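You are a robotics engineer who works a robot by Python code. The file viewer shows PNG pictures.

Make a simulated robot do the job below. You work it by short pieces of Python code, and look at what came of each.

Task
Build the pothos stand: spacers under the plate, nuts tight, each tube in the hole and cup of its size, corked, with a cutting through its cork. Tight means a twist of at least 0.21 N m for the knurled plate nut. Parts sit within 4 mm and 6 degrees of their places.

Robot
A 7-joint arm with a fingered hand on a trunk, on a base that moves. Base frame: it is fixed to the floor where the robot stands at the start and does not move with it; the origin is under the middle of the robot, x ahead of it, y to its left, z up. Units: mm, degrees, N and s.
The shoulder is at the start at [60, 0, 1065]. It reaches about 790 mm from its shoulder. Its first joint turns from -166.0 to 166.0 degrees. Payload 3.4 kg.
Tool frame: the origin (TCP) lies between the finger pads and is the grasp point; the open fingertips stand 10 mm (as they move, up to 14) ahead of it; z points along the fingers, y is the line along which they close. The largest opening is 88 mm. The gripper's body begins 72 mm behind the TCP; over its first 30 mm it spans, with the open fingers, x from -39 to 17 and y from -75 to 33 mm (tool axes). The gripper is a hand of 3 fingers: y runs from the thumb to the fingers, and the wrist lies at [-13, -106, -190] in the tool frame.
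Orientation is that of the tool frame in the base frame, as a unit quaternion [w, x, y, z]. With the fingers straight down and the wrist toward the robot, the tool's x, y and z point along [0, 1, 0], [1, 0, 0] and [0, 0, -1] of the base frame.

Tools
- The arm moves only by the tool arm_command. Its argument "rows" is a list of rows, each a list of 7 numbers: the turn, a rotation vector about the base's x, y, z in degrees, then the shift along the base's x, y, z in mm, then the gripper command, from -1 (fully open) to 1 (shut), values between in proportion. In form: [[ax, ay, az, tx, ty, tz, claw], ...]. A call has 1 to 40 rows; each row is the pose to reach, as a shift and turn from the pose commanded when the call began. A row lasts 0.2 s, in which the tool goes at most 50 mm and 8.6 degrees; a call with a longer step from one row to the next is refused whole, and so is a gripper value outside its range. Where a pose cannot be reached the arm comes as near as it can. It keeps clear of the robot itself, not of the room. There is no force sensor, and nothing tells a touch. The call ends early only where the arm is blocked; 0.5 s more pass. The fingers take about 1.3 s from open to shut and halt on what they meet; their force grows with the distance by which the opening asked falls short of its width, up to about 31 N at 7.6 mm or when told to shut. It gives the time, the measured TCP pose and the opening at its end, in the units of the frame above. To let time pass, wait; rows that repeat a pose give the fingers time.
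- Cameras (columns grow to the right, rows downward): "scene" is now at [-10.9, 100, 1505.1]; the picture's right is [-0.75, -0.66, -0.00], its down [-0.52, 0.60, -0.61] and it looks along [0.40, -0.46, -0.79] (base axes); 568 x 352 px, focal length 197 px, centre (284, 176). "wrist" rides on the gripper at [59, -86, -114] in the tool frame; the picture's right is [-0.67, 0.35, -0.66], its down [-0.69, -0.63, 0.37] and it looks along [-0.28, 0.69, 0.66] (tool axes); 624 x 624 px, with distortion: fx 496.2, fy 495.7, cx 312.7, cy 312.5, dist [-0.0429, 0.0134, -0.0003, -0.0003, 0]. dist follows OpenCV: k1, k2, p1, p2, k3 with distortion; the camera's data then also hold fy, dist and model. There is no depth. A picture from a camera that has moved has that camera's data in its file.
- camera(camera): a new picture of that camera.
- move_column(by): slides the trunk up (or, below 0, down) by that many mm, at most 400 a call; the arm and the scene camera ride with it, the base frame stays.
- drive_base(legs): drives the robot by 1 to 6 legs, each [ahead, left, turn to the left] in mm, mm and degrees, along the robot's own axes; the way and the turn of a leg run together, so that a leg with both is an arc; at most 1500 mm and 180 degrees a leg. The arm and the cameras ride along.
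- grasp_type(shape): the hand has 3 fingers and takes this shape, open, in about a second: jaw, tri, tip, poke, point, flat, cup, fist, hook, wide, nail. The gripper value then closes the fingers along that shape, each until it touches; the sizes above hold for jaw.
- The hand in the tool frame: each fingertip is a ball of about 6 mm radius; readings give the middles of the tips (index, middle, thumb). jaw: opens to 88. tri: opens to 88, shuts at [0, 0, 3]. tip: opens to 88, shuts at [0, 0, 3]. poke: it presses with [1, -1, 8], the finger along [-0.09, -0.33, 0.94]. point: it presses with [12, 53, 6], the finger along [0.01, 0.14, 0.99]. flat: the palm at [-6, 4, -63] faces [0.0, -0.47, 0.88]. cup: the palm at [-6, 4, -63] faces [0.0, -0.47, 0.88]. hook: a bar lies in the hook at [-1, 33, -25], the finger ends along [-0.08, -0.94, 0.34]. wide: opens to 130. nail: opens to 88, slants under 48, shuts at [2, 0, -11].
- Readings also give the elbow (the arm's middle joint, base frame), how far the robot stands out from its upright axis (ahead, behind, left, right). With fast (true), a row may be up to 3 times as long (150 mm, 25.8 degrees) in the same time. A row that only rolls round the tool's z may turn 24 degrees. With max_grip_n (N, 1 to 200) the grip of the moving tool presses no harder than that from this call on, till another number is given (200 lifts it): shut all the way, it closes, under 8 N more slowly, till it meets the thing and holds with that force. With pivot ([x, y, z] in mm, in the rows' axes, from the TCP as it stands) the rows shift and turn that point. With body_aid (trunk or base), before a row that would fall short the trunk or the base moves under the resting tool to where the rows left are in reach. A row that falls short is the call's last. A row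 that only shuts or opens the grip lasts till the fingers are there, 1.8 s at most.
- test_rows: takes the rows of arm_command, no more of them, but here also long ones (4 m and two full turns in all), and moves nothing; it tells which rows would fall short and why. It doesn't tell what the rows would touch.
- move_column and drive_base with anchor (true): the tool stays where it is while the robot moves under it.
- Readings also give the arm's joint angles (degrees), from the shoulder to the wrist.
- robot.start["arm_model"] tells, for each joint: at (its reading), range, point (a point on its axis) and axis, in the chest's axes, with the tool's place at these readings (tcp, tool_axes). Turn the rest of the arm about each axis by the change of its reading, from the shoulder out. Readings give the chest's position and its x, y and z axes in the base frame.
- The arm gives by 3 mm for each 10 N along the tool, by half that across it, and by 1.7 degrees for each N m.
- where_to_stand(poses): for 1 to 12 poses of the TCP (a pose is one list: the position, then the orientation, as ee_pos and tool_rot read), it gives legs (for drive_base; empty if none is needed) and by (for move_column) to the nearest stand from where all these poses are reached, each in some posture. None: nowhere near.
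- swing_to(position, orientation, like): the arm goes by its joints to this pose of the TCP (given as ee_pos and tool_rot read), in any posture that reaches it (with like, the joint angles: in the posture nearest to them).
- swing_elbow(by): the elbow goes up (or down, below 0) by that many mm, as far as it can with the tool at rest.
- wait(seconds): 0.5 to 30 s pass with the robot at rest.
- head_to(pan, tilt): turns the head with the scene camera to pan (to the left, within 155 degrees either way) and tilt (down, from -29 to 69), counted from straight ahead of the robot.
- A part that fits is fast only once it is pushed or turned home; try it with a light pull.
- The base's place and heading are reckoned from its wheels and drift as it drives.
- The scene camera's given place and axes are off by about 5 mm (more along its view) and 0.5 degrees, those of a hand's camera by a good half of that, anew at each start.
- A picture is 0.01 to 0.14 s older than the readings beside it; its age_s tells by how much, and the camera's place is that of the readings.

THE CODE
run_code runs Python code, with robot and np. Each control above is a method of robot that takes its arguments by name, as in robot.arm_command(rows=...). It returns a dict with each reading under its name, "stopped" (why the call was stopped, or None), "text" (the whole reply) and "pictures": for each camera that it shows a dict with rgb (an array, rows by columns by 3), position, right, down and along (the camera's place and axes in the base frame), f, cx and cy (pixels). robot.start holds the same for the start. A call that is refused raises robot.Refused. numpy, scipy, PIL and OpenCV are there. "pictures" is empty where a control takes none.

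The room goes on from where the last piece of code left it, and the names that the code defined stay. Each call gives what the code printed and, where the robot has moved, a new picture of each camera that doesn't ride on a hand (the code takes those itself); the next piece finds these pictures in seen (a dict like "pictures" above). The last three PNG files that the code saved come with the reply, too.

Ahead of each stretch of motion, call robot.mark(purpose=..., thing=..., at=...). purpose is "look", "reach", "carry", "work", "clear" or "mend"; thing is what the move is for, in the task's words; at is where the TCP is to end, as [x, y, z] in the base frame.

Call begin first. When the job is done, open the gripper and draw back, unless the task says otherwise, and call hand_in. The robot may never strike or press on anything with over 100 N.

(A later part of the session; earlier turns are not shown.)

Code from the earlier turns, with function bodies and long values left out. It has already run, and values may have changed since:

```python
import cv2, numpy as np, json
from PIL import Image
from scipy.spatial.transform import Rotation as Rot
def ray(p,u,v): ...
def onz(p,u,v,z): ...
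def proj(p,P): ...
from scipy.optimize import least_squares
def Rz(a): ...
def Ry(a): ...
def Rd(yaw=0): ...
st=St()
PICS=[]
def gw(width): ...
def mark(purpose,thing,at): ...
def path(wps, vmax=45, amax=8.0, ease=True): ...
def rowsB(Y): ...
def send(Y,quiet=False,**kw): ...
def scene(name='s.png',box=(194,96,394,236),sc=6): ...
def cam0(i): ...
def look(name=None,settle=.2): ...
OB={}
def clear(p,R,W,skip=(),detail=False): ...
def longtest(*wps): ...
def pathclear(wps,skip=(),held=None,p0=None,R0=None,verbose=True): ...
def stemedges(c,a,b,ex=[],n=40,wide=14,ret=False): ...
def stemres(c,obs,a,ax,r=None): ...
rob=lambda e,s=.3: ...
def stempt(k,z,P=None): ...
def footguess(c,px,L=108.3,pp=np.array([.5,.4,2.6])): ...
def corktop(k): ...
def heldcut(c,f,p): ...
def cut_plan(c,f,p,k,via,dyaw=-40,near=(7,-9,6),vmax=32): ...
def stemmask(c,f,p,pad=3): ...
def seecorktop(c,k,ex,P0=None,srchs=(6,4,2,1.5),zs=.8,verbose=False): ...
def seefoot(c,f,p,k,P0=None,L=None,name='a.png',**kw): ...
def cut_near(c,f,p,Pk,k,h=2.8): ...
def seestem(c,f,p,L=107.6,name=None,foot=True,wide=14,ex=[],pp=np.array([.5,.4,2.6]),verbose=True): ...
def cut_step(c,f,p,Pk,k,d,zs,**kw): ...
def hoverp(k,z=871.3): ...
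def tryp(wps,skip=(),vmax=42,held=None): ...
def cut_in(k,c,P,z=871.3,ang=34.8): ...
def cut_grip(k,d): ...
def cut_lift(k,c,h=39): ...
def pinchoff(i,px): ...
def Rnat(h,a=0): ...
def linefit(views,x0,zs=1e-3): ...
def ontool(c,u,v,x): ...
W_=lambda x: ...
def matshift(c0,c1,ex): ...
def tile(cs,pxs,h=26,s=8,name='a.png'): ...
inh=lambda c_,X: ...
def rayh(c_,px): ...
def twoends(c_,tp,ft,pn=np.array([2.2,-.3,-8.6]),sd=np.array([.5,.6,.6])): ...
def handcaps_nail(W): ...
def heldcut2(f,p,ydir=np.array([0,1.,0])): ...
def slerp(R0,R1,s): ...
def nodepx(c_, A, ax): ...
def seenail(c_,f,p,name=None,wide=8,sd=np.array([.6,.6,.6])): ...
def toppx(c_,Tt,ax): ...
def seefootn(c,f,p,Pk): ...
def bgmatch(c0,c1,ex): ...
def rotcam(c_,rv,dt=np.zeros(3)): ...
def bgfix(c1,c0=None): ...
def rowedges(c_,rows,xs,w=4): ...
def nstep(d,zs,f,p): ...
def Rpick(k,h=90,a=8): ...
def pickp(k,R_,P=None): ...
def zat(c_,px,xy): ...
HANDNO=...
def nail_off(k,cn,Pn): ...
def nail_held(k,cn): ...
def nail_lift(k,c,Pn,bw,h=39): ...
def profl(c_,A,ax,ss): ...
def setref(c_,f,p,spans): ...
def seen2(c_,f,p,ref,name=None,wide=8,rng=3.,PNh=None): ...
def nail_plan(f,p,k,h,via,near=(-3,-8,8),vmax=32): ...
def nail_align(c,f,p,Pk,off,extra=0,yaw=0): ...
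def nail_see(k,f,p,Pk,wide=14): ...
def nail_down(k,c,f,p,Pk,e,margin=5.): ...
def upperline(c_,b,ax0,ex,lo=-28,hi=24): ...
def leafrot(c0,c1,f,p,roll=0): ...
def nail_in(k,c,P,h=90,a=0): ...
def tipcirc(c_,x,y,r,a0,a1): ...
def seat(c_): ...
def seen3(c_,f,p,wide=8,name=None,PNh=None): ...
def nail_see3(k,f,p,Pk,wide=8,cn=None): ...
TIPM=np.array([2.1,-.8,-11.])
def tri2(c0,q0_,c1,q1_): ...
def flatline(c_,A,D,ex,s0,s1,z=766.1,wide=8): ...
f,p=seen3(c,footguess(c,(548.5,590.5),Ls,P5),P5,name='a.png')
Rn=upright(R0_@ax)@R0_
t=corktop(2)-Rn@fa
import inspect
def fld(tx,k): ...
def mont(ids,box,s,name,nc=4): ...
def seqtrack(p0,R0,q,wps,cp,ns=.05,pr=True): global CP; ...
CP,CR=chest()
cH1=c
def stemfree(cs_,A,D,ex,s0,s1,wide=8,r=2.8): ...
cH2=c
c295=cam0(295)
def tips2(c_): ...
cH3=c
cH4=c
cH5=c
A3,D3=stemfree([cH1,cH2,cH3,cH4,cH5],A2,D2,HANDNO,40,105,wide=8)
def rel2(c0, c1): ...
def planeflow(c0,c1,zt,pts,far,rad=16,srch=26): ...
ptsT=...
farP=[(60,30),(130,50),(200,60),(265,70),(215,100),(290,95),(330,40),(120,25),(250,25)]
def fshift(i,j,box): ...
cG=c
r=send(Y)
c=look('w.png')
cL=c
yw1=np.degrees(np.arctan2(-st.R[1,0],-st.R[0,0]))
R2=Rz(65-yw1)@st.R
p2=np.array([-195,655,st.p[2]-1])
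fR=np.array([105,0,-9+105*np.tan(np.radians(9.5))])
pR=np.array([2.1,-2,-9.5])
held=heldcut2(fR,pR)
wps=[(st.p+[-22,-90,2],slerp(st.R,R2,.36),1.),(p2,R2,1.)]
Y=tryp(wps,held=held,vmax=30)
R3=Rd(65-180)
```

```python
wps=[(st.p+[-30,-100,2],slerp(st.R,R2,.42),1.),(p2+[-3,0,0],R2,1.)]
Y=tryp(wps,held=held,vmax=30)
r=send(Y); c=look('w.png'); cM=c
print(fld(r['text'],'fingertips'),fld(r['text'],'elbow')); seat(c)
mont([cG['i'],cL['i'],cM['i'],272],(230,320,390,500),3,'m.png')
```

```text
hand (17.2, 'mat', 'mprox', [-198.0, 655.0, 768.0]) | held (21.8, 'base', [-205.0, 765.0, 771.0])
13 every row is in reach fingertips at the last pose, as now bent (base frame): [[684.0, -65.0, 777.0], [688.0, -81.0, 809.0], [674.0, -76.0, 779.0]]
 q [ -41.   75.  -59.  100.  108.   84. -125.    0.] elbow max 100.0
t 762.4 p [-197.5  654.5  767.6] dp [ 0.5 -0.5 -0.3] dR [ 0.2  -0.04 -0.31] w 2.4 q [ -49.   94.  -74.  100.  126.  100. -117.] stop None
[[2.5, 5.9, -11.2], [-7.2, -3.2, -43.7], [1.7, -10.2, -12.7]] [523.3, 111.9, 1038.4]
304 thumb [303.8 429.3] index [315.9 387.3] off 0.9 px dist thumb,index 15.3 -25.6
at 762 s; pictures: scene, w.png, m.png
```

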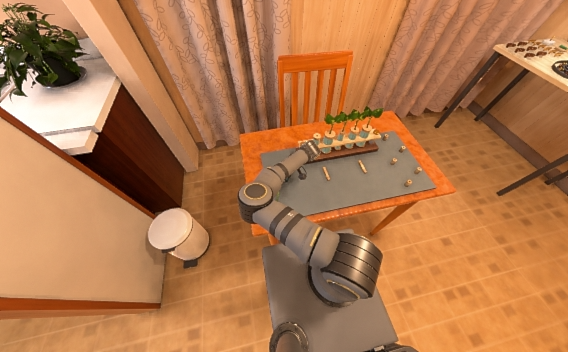

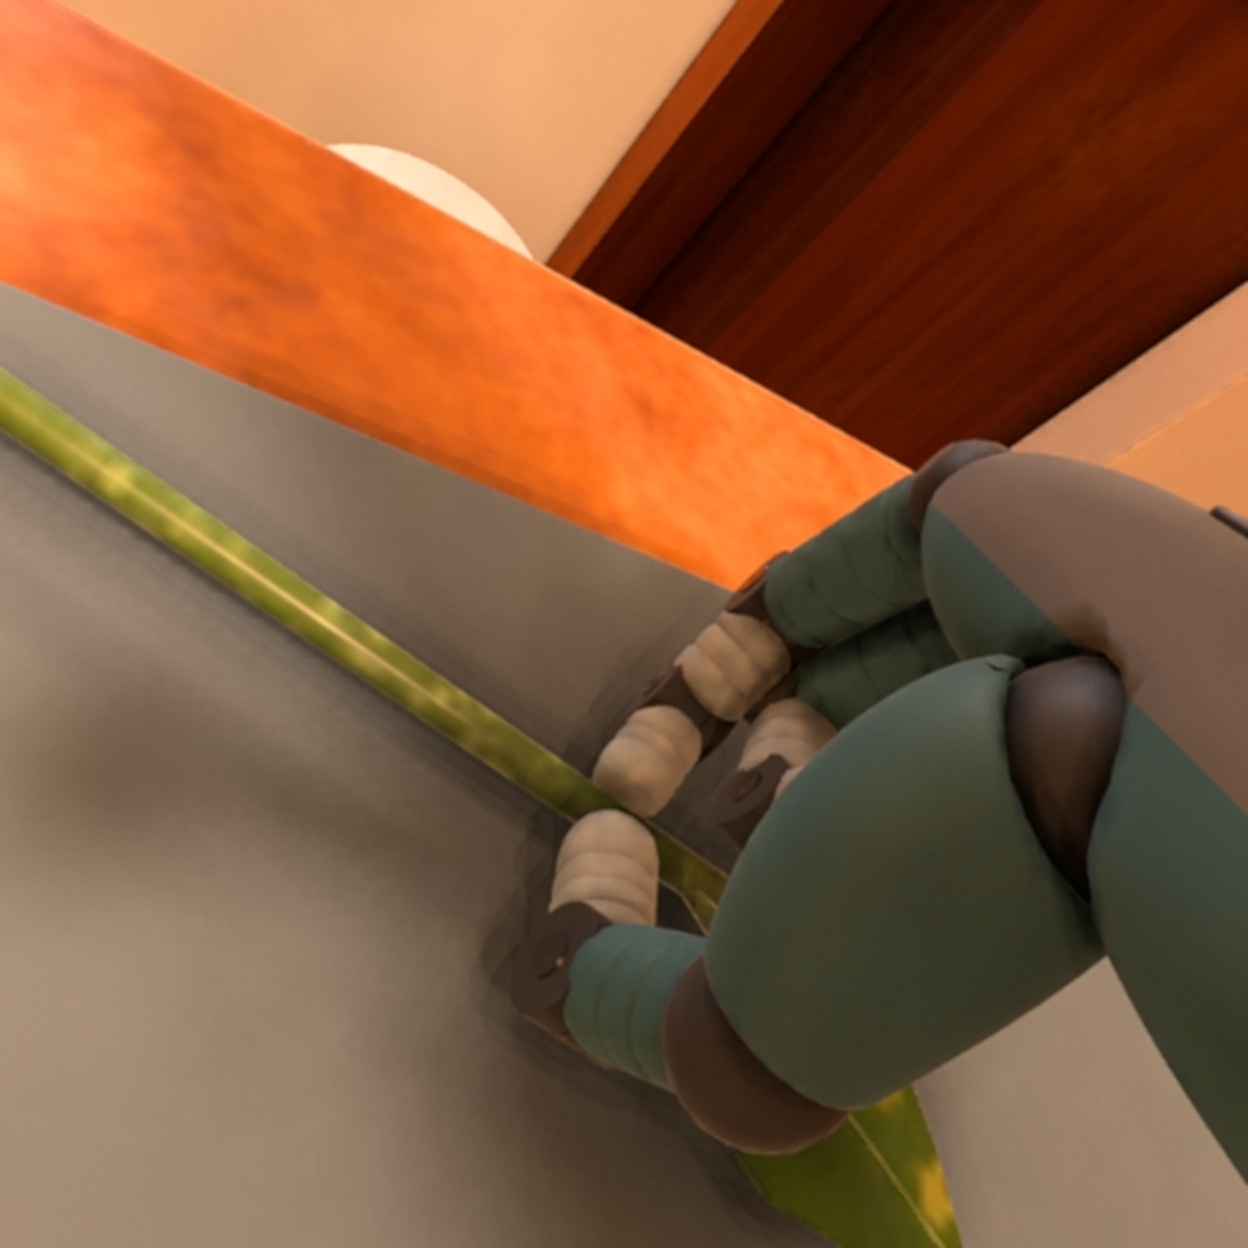

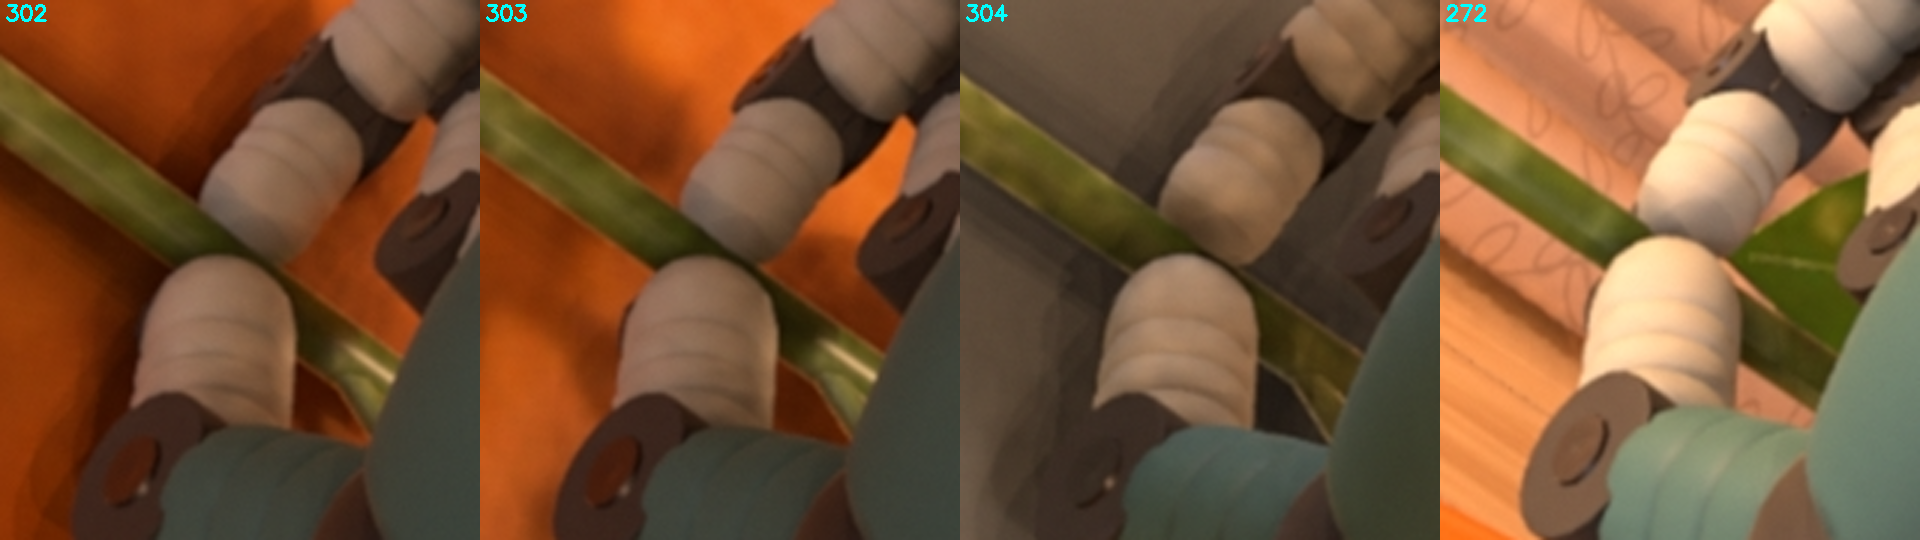

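```python
src=inspect.getsource(planeflow).replace('def planeflow','def planeflow2')+"    k=cam(so.x); k['t']=c1['t']+so.x[:3]; k['Rt']=Rot.from_rotvec(np.radians(so.x[3:])).as_matrix()@c1['Rt']; return k\n"
exec(src)
zt=750.
k2=cH2; k1=planeflow2(k2,cH1,zt,[(x,y+(25 if y<250 else 0)) for x,y in ptsT],farP); k3=planeflow2(k2,cH3,zt,[(x,y+(25 if y<250 else 0)) for x,y in ptsT],farP); k4=planeflow2(k3,cH4,zt,ptsT,farP); k5=planeflow2(k4,cH5,zt,ptsT,farP)
KS=[k1,k2,k3,k4,k5]
obs=[stemedges(c_,A3+D3*35,A3+D3*105,HANDNO,n=80,wide=10) for c_ in KS]; n_=np.array([-D3[1],D3[0],0])
def un(x): d=D3+n_*x[1]+[0,0,x[3]]; d=d/np.linalg.norm(d); return A3+D3*108+n_*x[0]+[0,0,x[2]],d
so=least_squares(lambda x:np.concatenate([rob(stemres(c_,o_,*un(x),x[4])) for c_,o_ in zip(KS,obs)]),[0,0,0,0,2.9]); a,d=un(so.x)
print('stem at pinch',a.round(2),'slope',np.degrees(d[2]).round(2),'foot z',(a-d*108)[2].round(1),'r',so.x[4].round(2),'tips k5',(k5['t']+k5['Rt']@TIPM).round(1))
ims=[]
for k in (k1,k2,k3,k5):
    im=cv2.resize(k['rgb'][420:624,250:500],None,fx=3,fy=3,interpolation=cv2.INTER_CUBIC); ims.append(im)
Image.fromarray(np.vstack([np.hstack(ims[:2]),np.hstack(ims[2:])])).save('m.png')
```

```text
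298 297 tcp moved [ 1.26 -2.06 24.47] cmd [-0.12 -1.22 28.07] read [ 0.6 -3.  25.1] rot [-0.11  0.13  0.12] n 17 9 res 0.28
298 299 tcp moved [ 0.66 -1.   -9.09] cmd [-0.1 -0.3 -8.8] read [ 2.35 -2.27 -8.3 ] rot [0.15 0.01 0.01] n 17 8 res 0.25
299 300 tcp moved [-1.89  2.52 -2.93] cmd [-2.1   2.46 -3.2 ] read [-3.17  3.45 -2.9 ] rot [ 0.08 -0.01  0.02] n 16 9 res 0.11
300 301 tcp moved [ 0.24  0.92 -3.03] cmd [ 0.61  1.15 -3.2 ] read [ 1.51  1.06 -4.  ] rot [ 0.14 -0.01  0.03] n 18 9 res 0.15
stem at pinch [-174.45  897.85  755.7 ] slope 1.94 foot z 752.0 r 3.11 tips k5 [-175.6  895.7  759.2]
at 762 s; pictures: m.png
```

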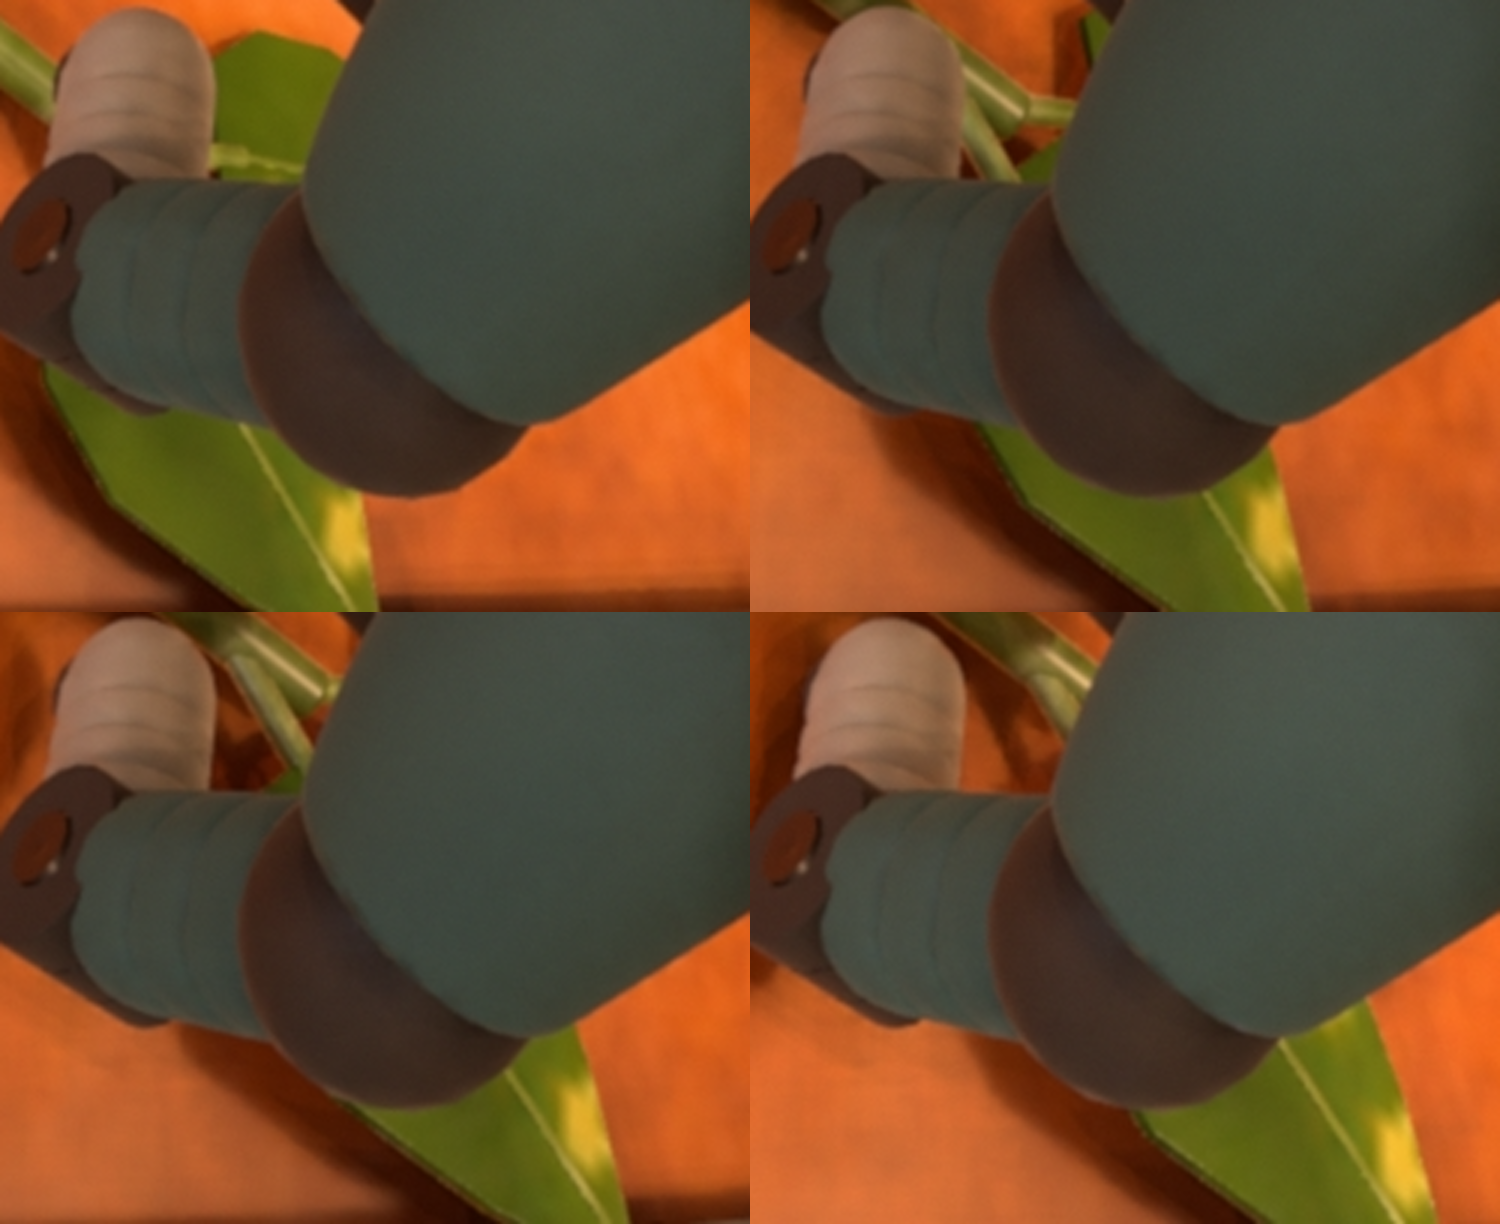

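```python
print(OB['stickL'].min(0).round(1),OB['stickL'].max(0).round(1)); print(OB['stickL'][[0,1,2,-3,-2,-1]].round(1))
sc_=scene('s.png',(290,140,380,200),14)
print([onz(sc_,*px,770).round(0) for px in ((324,167),(328.5,180))])
# stored wrist pictures that show the left rest
best=[]
Xs=OB['stickL'][:,:3]
for i in range(len(PICS)):
    try: k=cam0(i)
    except Exception: continue
    z=(Xs-k['position'])@k['along']
    if z.min()<40: continue
    q=proj(k,Xs); ok=(q.min(1)>5)&(q.max(1)<619)&~((q[:,0]>260)&(q[:,1]>220)&(q[:,1]<560))
    if ok.mean()>.8: best.append((round(z.mean()),i))
print(sorted(best)[:20])
```

```text
[  9.5 611.  764.    0. ] [ 19.5 681.  774.    0. ]
[[  9.5 611.  774.    0. ]
 [  9.5 617.4 774.    0. ]
 [  9.5 623.7 774.    0. ]
 [ 14.5 681.  764.    0. ]
 [ 19.5 611.  764.    0. ]
 [ 19.5 681.  764.    0. ]]
[array([ 23., 684., 770.]), array([ 19., 612., 770.])]
[(165, 4), (165, 5), (187, 6), (206, 3), (215, 242), (217, 246), (248, 241), (442, 217), (455, 216), (515, 236), (516, 237), (530, 238), (530, 239), (534, 169), (534, 170), (537, 235), (677, 14)]
at 762 s; pictures: s.png
```

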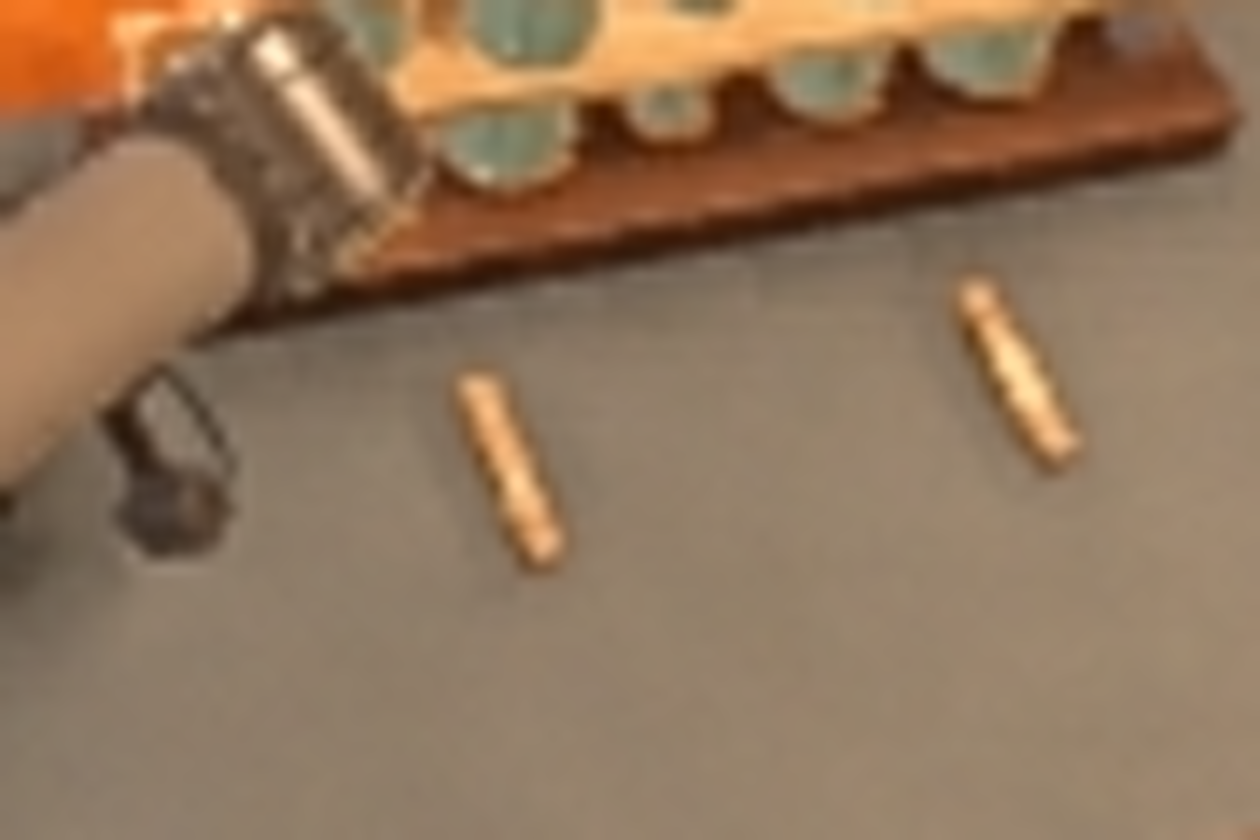

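```python
mont([4,6,242,241],(0,0,624,624),1,'m.png',nc=2)
for i in (4,6,242,241): print(i,proj(cam0(i),np.array([[14.5,611,774],[14.5,681,774.]])).round(0).tolist())
for ph,pp_ in ((45,[-22,600]),(60,[-12,575]),(50,[-20,590])):
    R2=Rz(ph-65)@st.R; p2=np.array([*pp_,762.]); R3=Rd(ph-180)
    print('phi',ph,'clear2',clear(p2,R2,4,('mat',),True),'clear3',clear(p2+[0,0,-2],R3,17,('mat',),True),'stand',clear(p2+[0,0,-2],R3,17,('mat','stickL'),True))
    print(longtest((p2,R2),(p2+[0,0,20],Rd(ph-90)),(p2,R3),(np.array([-15,690,980.]),slerp(R3,Rn,.6)),(t,Rn),(t+[0,0,-80],Rn)))
    q=np.array(st.r['joint angles']); qc=seqtrack(st.p,st.R,q,[(p2,R2)],CP)
    qd=seqtrack(p2,R2,qc,[(p2+[0,0,20],Rd(ph-30)),(p2+[0,0,25],Rd(ph-90)),(p2+[0,0,20],Rd(ph-150)),(p2,R3)],CP)
    qe=seqtrack(p2,R3,qd,[(p2+[0,0,40],R3),(np.array([-15,690,980.]),slerp(R3,Rn,.6)),(t,Rn)],CP)
    print(' turn clear',pathclear([(p2+[0,0,20],Rd(ph-30),gw(17)),(p2+[0,0,25],Rd(ph-90)),(p2+[0,0,20],Rd(ph-150)),(p2+[0,0,10],R3)],skip=('mat','stickL'),p0=p2,R0=R2))
```

```text
4 [[108.0, 492.0], [224.0, 332.0]]
6 [[119.0, 530.0], [8.0, 433.0]]
242 [[187.0, 22.0], [307.0, 61.0]]
241 [[134.0, 101.0], [250.0, 121.0]]
phi 45 clear2 (20.7, 'stickL', 'tmid') clear3 (20.6, 'stickL', 'itip') stand (26.3, 'plate', 'camera')
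would fall short: row 3, 4, 5 (row 3: joint 7 at its end (1 is at the shoulder); short by 2.0 mm and 18.0 degrees; another posture of the arm reaches the last pose; with body_aid the robot looks for a place from which the rows are in reach)
 n 6 end [ -20.   80.  -63.  108.  110.   92. -133.    0.] maxstep [7. 4. 3. 3. 4. 2. 4.] min|j6| 92.0 err 0.0
 n 24 end [  3.  53.   0.  95. 149. -63. -27.   0.] maxstep [ 6.  4.  7.  6.  4. 10.  9.] min|j6| 1.0 err 0.0
 n 17 end [ -8.  48.  -6. 107.  54. -83.  85.   0.] maxstep [ 3.  8.  3.  6.  9.  5. 11.] min|j6| 56.0 err 0.0
hand (34.5, 'plate', 'camera', [-22.0, 600.0, 772.0]) | held None
 turn clear 34.5
phi 60 clear2 (25.3, 'stickL', 'mmid') clear3 (34.9, 'stickL', 'itip') stand (56.0, 'plate', 'camera')
would fall short: row 3, 4, 5 (row 3: joint 6, 7 at its end (1 is at the shoulder); short by 3.0 mm and 30.0 degrees; another posture of the arm reaches the last pose; with body_aid the robot looks for a place from which the rows are in reach)
 n 6 end [ -16.   81.  -64.  104.  102.   98. -146.    0.] maxstep [8. 3. 3. 3. 4. 2. 7.] min|j6| 98.0 err 0.0
 n 24 end [ -7.  47. -11. 108. 147. -48. -35.   0.] maxstep [6. 4. 7. 6. 4. 9. 9.] min|j6| 4.0 err 0.0
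 n 16 end [-18.  50. -17. 107.  59. -77.  88.   0.] maxstep [ 2.  8.  3.  6. 10.  5. 13.] min|j6| 49.0 err 0.0
hand (61.1, 'plate', 'camera', [-12.0, 575.0, 772.0]) | held None
 turn clear 61.1
phi 50 clear2 (22.4, 'stickL', 'mmid') clear3 (26.2, 'stickL', 'itip') stand (36.5, 'plate', 'camera')
would fall short: row 3, 4, 5 (row 3: joint 7 at its end (1 is at the shoulder); short by 2.0 mm and 22.0 degrees; another posture of the arm reaches the last pose; with body_aid the robot looks for a place from which the rows are in reach)
 n 6 end [ -19.   80.  -63.  107.  108.   94. -138.    0.] maxstep [7. 3. 3. 3. 4. 2. 5.] min|j6| 94.0 err 0.0
 n 24 end [ -0.  50.  -4. 100. 149. -58. -30.   0.] maxstep [ 6.  4.  7.  6.  4. 10.  9.] min|j6| 2.0 err 0.0
 n 17 end [-11.  49.  -9. 107.  56. -81.  86.   0.] maxstep [ 3.  8.  3.  6.  9.  5. 11.] min|j6| 53.0 err 0.0
hand (43.3, 'plate', 'camera', [-20.0, 590.0, 772.0]) | held None
 turn clear 43.3
at 762 s; pictures: scene, m.png
```

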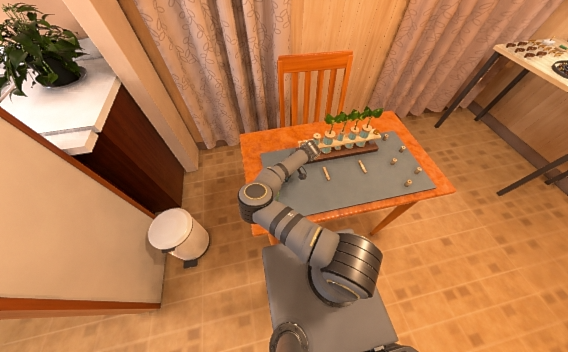

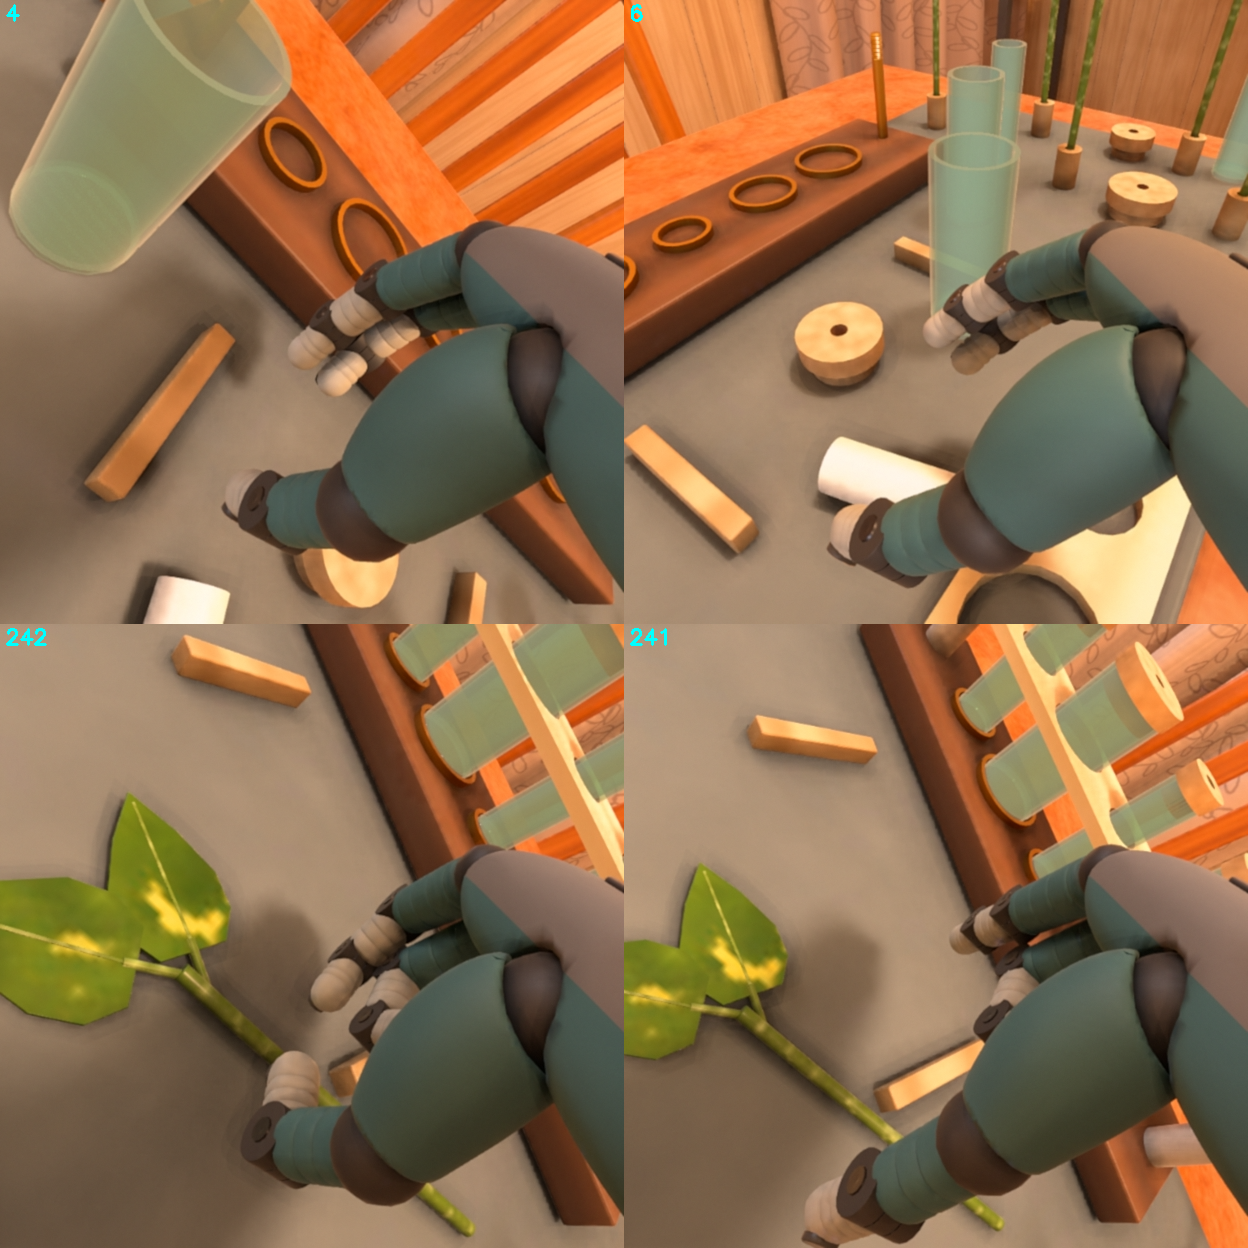

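```python
def longtest2(*wps):
    rv=[np.zeros(3)]; rows=[]
    for w_ in wps:
        v=Rot.from_matrix(w_[1]@st.R.T).as_rotvec(); n=np.linalg.norm(v)
        if n>1e-6:
            v2=v*(n-2*np.pi)/n
            if np.linalg.norm(v2-rv[-1])<np.linalg.norm(v-rv[-1]): v=v2
        rv.append(v); rows.append([*np.degrees(v),*(np.array(w_[0])-st.p),st.g])
    return robot.test_rows(rows=rowsB(np.array(rows)))['text'].split('fingertips')[0].strip()
for ph,pp_ in ((47,[-20,597]),(55,[-14,588])):
    R2=Rz(ph-65)@st.R; p2=np.array([*pp_,763.]); R3=Rd(ph-180)@Ry(13); Rn2=Rnat(72,10)
    print('phi',ph,'clear2',clear(p2,R2,17,('mat',),True),'clear3',clear(p2+[0,0,-2],R3,17,('mat',),True),'stand',clear(p2+[0,0,-2],R3,17,('mat','stickL'),True), Rn2[:,0].round(2),Rn2[:,2].round(2))
    seq=[(p2,R2)]+[(p2+[0,0,20],Rd(ph-a_)@Ry(10)) for a_ in (30,60,90,120,150)]+[(p2,R3)]+[(p2+(t-p2)*s_+[0,-30*np.sin(np.pi*s_),50*np.sin(np.pi*s_)],slerp(R3,Rn2,s_)) for s_ in (.25,.5,.75)]+[(t,Rn2),(t+[0,0,-80],Rn2)]
    print(longtest2(*seq))
```

```text
phi 47 clear2 (21.1, 'stickL', 'mmid') clear3 (23.5, 'stickL', 'itip') stand (52.3, 'plate', 'camera') [-0.05 -0.17  0.98] [0.3  0.94 0.17]
every row is in reach
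phi 55 clear2 (19.3, 'stickL', 'mmid') clear3 (26.4, 'stickL', 'itip') stand (65.9, 'plate', 'camera') [-0.05 -0.17  0.98] [0.3  0.94 0.17]
every row is in reach
at 762 s; pictures: scene
```

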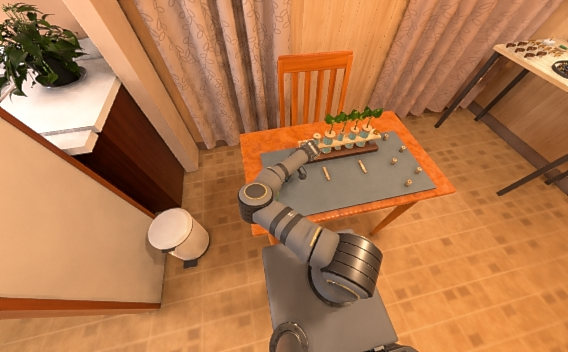

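```python
ph=47; R2=Rz(ph-65)@st.R; p2=np.array([-19,598,763.5])
wps=[(np.array([-150,608,778.]),slerp(st.R,R2,.6),1.),(p2+[-8,0,16],R2,1.),(p2,R2,1.)]
Y=tryp(wps,held=held,vmax=34,skip=('stickL',))
mark('mend','cutting: lay it on the rest for a re-grip',p2)
r=send(Y); c=look('w.png'); cN=c
print(fld(r['text'],'fingertips'),fld(r['text'],'elbow')); seat(c)
sc_=scene('s.png',(280,140,380,210),12)
```

```text
hand (12.7, 'mat', 'mprox', [-19.0, 598.0, 764.0]) | held (17.1, 'base', [-132.0, 605.0, 778.0])
8 every row is in reach fingertips at the last pose, as now bent (base frame): [[564.0, -210.0, 773.0], [563.0, -226.0, 805.0], [551.0, -217.0, 774.0]]
 q [ -19.   80.  -64.  107.  109.   93. -135.    0.] elbow max 116.0
t 764.5 p [-20.2 600.1 763.8] dp [-1.2  2.1  0.3] dR [ 0.24  0.32 -0.14] w 2.2 q [ -22.   86.  -67.  107.  115.   98. -132.] stop None
[[2.5, 5.9, -11.2], [-7.2, -3.2, -43.7], [1.5, -9.0, -11.9]] [533.9, -8.2, 1072.6]
305 thumb [304.2 428.9] index [316.3 386.9] off -0.2 px dist thumb,index 19.6 -22.8
at 764 s; pictures: scene, w.png, s.png
```

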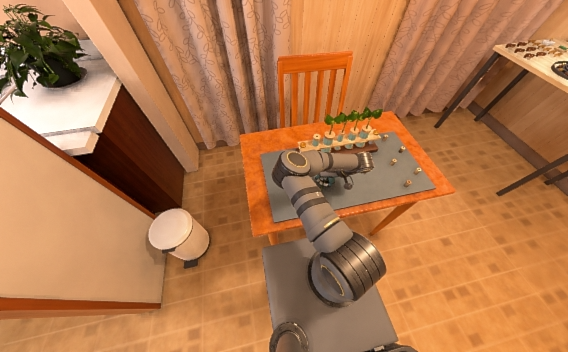

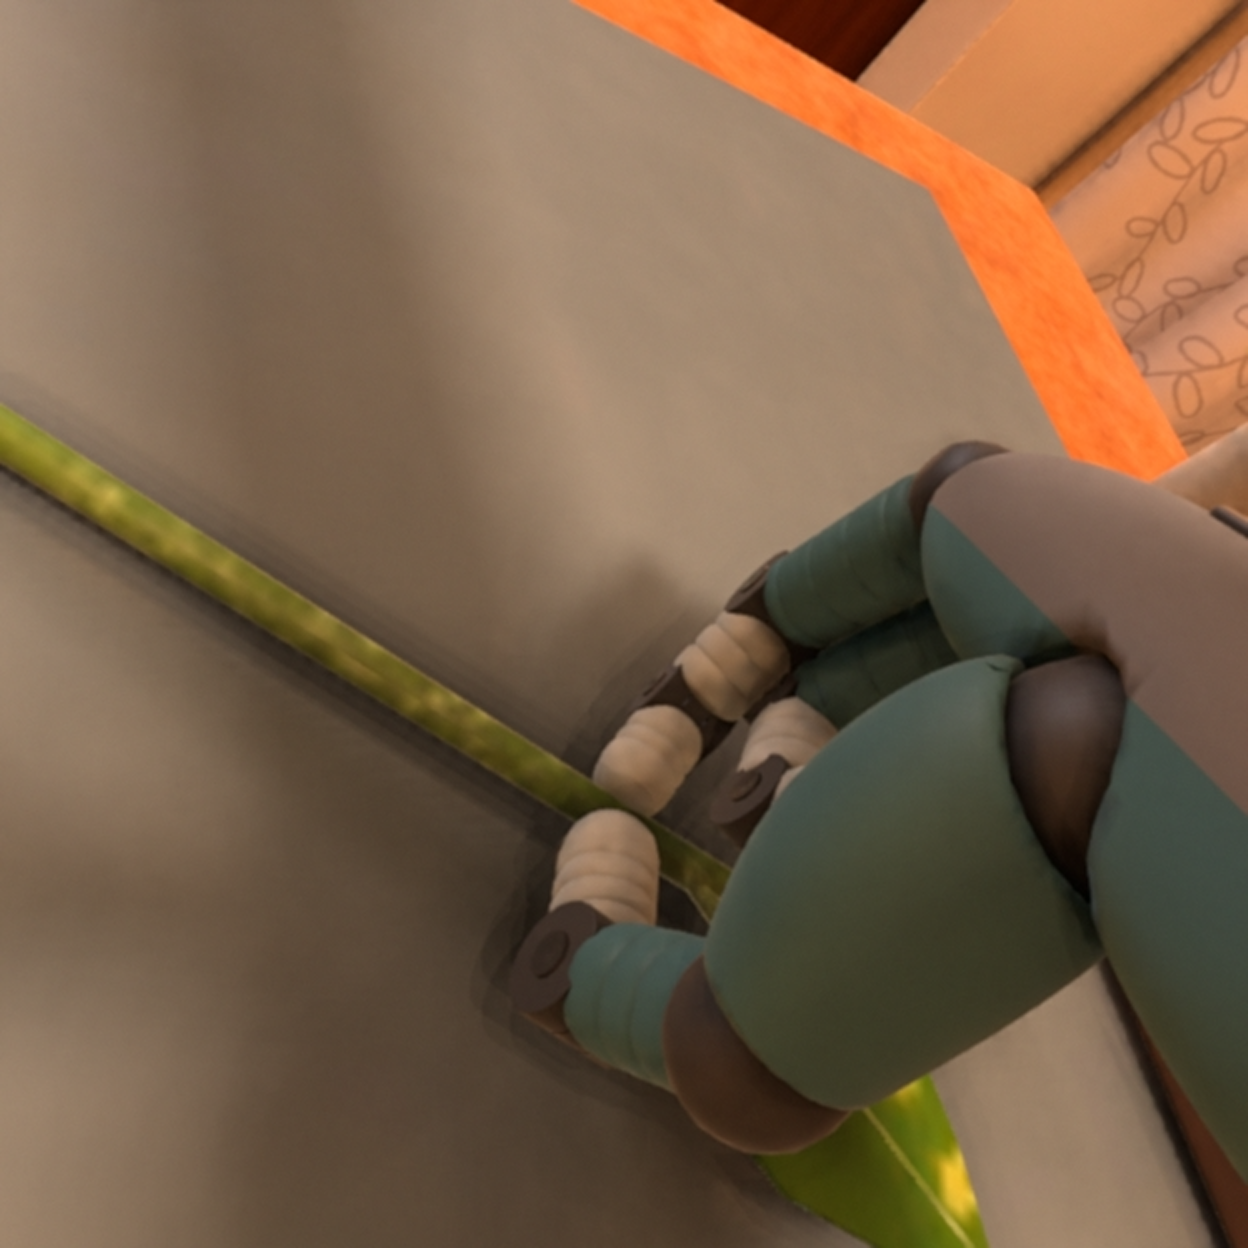

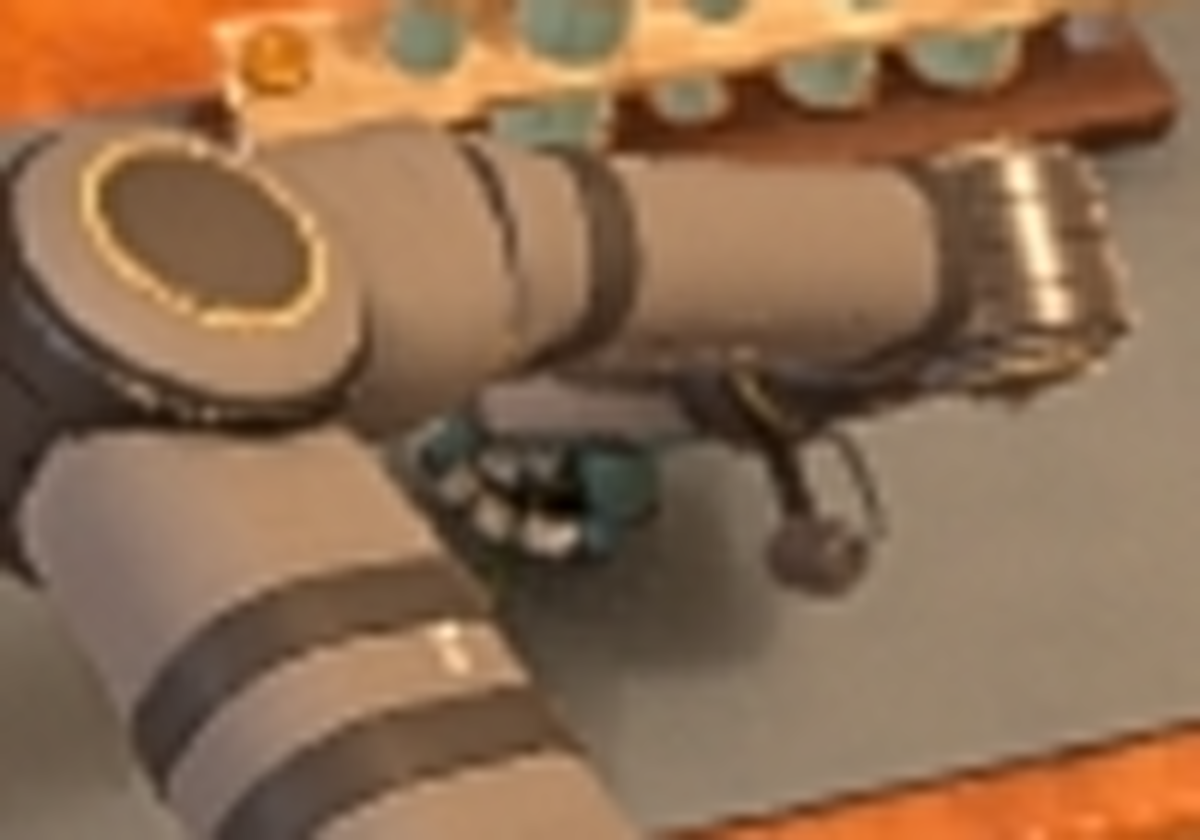

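```python
def alongstem(c_,px,a,d):
    o,r_=ray(c_,*px); r_=r_/np.linalg.norm(r_); M_=np.array([[d@d,-d@r_],[d@r_,-r_@r_]]); s_=np.linalg.solve(M_,[(o-a)@d,(o-a)@r_]); return s_[0],np.linalg.norm(a+d*s_[0]-o-r_*s_[1])
a_=c295['t']+c295['Rt']@f; d_=c295['Rt']@(p-f)/np.linalg.norm(p-f)
print('295: top',alongstem(c295,(189,330),a_,d_),'branch',alongstem(c295,(217,354),a_,d_))
pw=c['t']+c['Rt']@np.array([2.1,-2,-10.]); dw=-(c['Rt']@np.array([np.cos(np.radians(12)),0,np.sin(np.radians(12))]))
print('now: pinch',pw.round(1),dw.round(3),'branch',alongstem(c,(349,437),pw,dw))
hd=np.degrees(np.arctan2(dw[1],dw[0])); print(hd)
Dh=np.array([np.cos(np.radians(hd)),np.sin(np.radians(hd)),0]); 
R3=Rd(hd-180)@Ry(13); g3=pw-Dh*16; g3[2]=772; p3=g3-R3@TIPM
pz=st.p.copy(); 
wps=[(pz+[0,0,15],Rz(-2)@st.R,gw(17))]+[(pz+(p3-pz)*s_*[1,1,0]+[0,0,26],Rd(ph-180*s_)@Ry(8+5*s_)) for s_ in (.15,.35,.55,.75)]+[(p3+[0,0,24],Rd(hd-180+12)@Ry(13)),(p3+[0,0,17],R3)]
print(pathclear(wps,skip=('mat',)))
Y=path(wps,amax=8.5); Y[:,6]=gw(17); print(len(Y),np.round(Y[:4],1)); Y0=np.array([[0,0,0,0,0,0,gw(17)],[0,0,0,0,0,11,gw(17)]])
st.p=st.p+[0,0,11]; Y=path(wps[1:],amax=8.5); st.p=pz.copy(); Y[:,5]+=11; Y[:,6]=gw(17); Y=np.vstack([Y0,Y]); print(np.round(Y,1)); print(robot.test_rows(rows=rowsB(Y))['text'][:200])
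```

```text
295: top (np.float64(145.8589351860893), np.float64(0.4107741477304528)) branch (np.float64(136.22922366704972), np.float64(1.111267622578438))
now: pinch [-19.3 597.8 774.1] [0.681 0.729 0.068] branch (np.float64(13.836330560109385), np.float64(0.7465112376781587))
46.94923846560338
hand (22.6, 'stickL', 'ttip', [-19.0, 598.0, 772.0]) | held None
22.6
23 [[ -0.    0.   -3.2  -0.   -0.   16.4   0.6]
 [ -0.1   0.2 -11.5  -0.4  -0.5  22.8   0.6]
 [ -0.3   0.4 -19.8  -1.   -1.2  25.4   0.6]
 [ -0.4   0.7 -28.1  -1.6  -1.9  26.    0.6]]
[[ 0.000e+00  0.000e+00  0.000e+00  0.000e+00  0.000e+00  0.000e+00
   6.000e-01]
 [ 0.000e+00  0.000e+00  0.000e+00  0.000e+00  0.000e+00  1.100e+01
   6.000e-01]
 [-1.000e-01  1.000e-01 -4.100e+00 -2.000e-01 -3.000e-01  1.430e+01
   6.000e-01]
 [-2.000e-01  3.000e-01 -1.240e+01 -7.000e-01 -8.000e-01  2.050e+01
   6.000e-01]
 [-4.000e-01  5.000e-01 -2.070e+01 -1.200e+00 -1.400e+00  2.480e+01
   6.000e-01]
 [-4.000e-01  7.000e-01 -2.890e+01 -1.700e+00 -1.900e+00  2.600e+01
   6.000e-01]
 [-5.000e-01  9.000e-01 -3.720e+01 -2.100e+00 -2.500e+00  2.600e+01
   6.000e-01]
 [-5.000e-01  1.200e+00 -4.540e+01 -2.600e+00 -3.100e+00  2.600e+01
   6.000e-01]
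 [-5.000e-01  1.500e+00 -5.370e+01 -3.100e+00 -3.600e+00  2.600e+01
   6.000e-01]
 [-5.000e-01  1.700e+00 -6.200e+01 -3.600e+00 -4.200e+00  2.600e+01
   6.000e-01]
 [-5.000e-01  2.000e+00 -7.020e+01 -4.100e+00 -4.700e+00  2.600e+01
   6.000e-01]
 [-3.000e-01  2.300e+00 -7.850e+01 -4.500e+00 -5.300e+00  2.600e+01
   6.000e-01]
 [-2.000e-01  2.700e+00 -8.670e+01 -5.000e+00 -5.800e+00  2.600e+01
   6.000e-01]
 [ 0.000e+00  3.000e+00 -9.500e+01 -5.500e+00 -6.400e+00  2.600e+01
   6.000e-01]
 [ 3.000e-01  3.300e+00 -1.033e+02 -6.000e+00 -6.900e+00  2.600e+01
   6.000e-01]
 [ 5.000e-01  3.600e+00 -1.115e+02 -6.400e+00 -7.500e+00  2.600e+01
   6.000e-01]
 [ 9.000e-01  3.900e+00 -1.198e+02 -6.900e+00 -8.000e+00  2.600e+01
   6.000e-01]
 [ 1.300e+00  4.200e+00 -1.280e+02 -7.300e+00 -8.500e+00  2.600e+01
   6.000e-01]
 [ 1.800e+00  4.500e+00 -1.363e+02 -7.900e+00 -9.200e+00  2.600e+01
   6.000e-01]
 [ 2.400e+00  5.000e+00 -1.445e+02 -8.600e+00 -1.010e+01  2.550e+01
   6.000e-01]
 [ 3.100e+00  5.400e+00 -1.527e+02 -9.500e+00 -1.100e+01  2.450e+01
   6.000e-01]
 [ 3.800e+00  5.800e+00 -1.609e+02 -1.020e+01 -1.180e+01  2.290e+01
   6.000e-01]
 [ 4.500e+00  5.900e+00 -1.692e+02 -1.040e+01 -1.210e+01  2.090e+01
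   6.000e-01]
 [ 5.200e+00  5.800e+00 -1.774e+02 -1.040e+01 -1.210e+01  1.610e+01
   6.000e-01]
 [ 5.400e+00  5.700e+00 -1.799e+02 -1.040e+01 -1.210e+01  1.430e+01
   6.000e-01]]
every row is in reach
fingertips at the last pose, as now bent (base frame): [[549.0, -201.0, 788.0], [549.0, -182.0, 818.0], [561.0, -194.0, 788.0]]
at 764 s; pictures: scene
```

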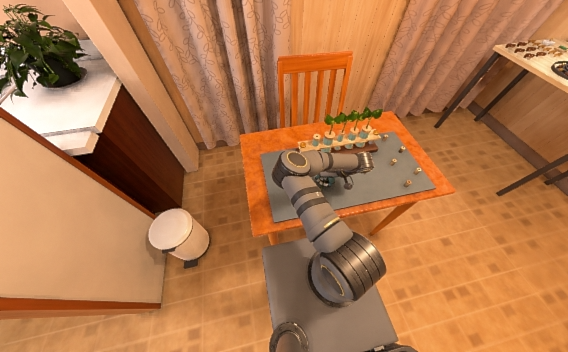

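```python
mark('mend','cutting: re-grip it the right way round',p3)
r=send(Y); c=look('w.png'); cJ1=c
print(fld(r['text'],'fingertips'),fld(r['text'],'elbow'))
sc_=scene('s.png',(280,140,380,210),12)
```

```text
t 770.9 p [-31.  586.3 776.9] dp [-1.6  0.4 -0.9] dR [ 0.12  0.04 -0.2 ] w 17.2 q [-12.  46. -11. 109. 147. -52. -13.] stop None
[[2.2, 15.2, -10.3], [-8.1, -2.7, -40.0], [2.8, -15.0, -12.3]] [481.0, -16.2, 1219.7]
at 771 s; pictures: scene, w.png, s.png
```

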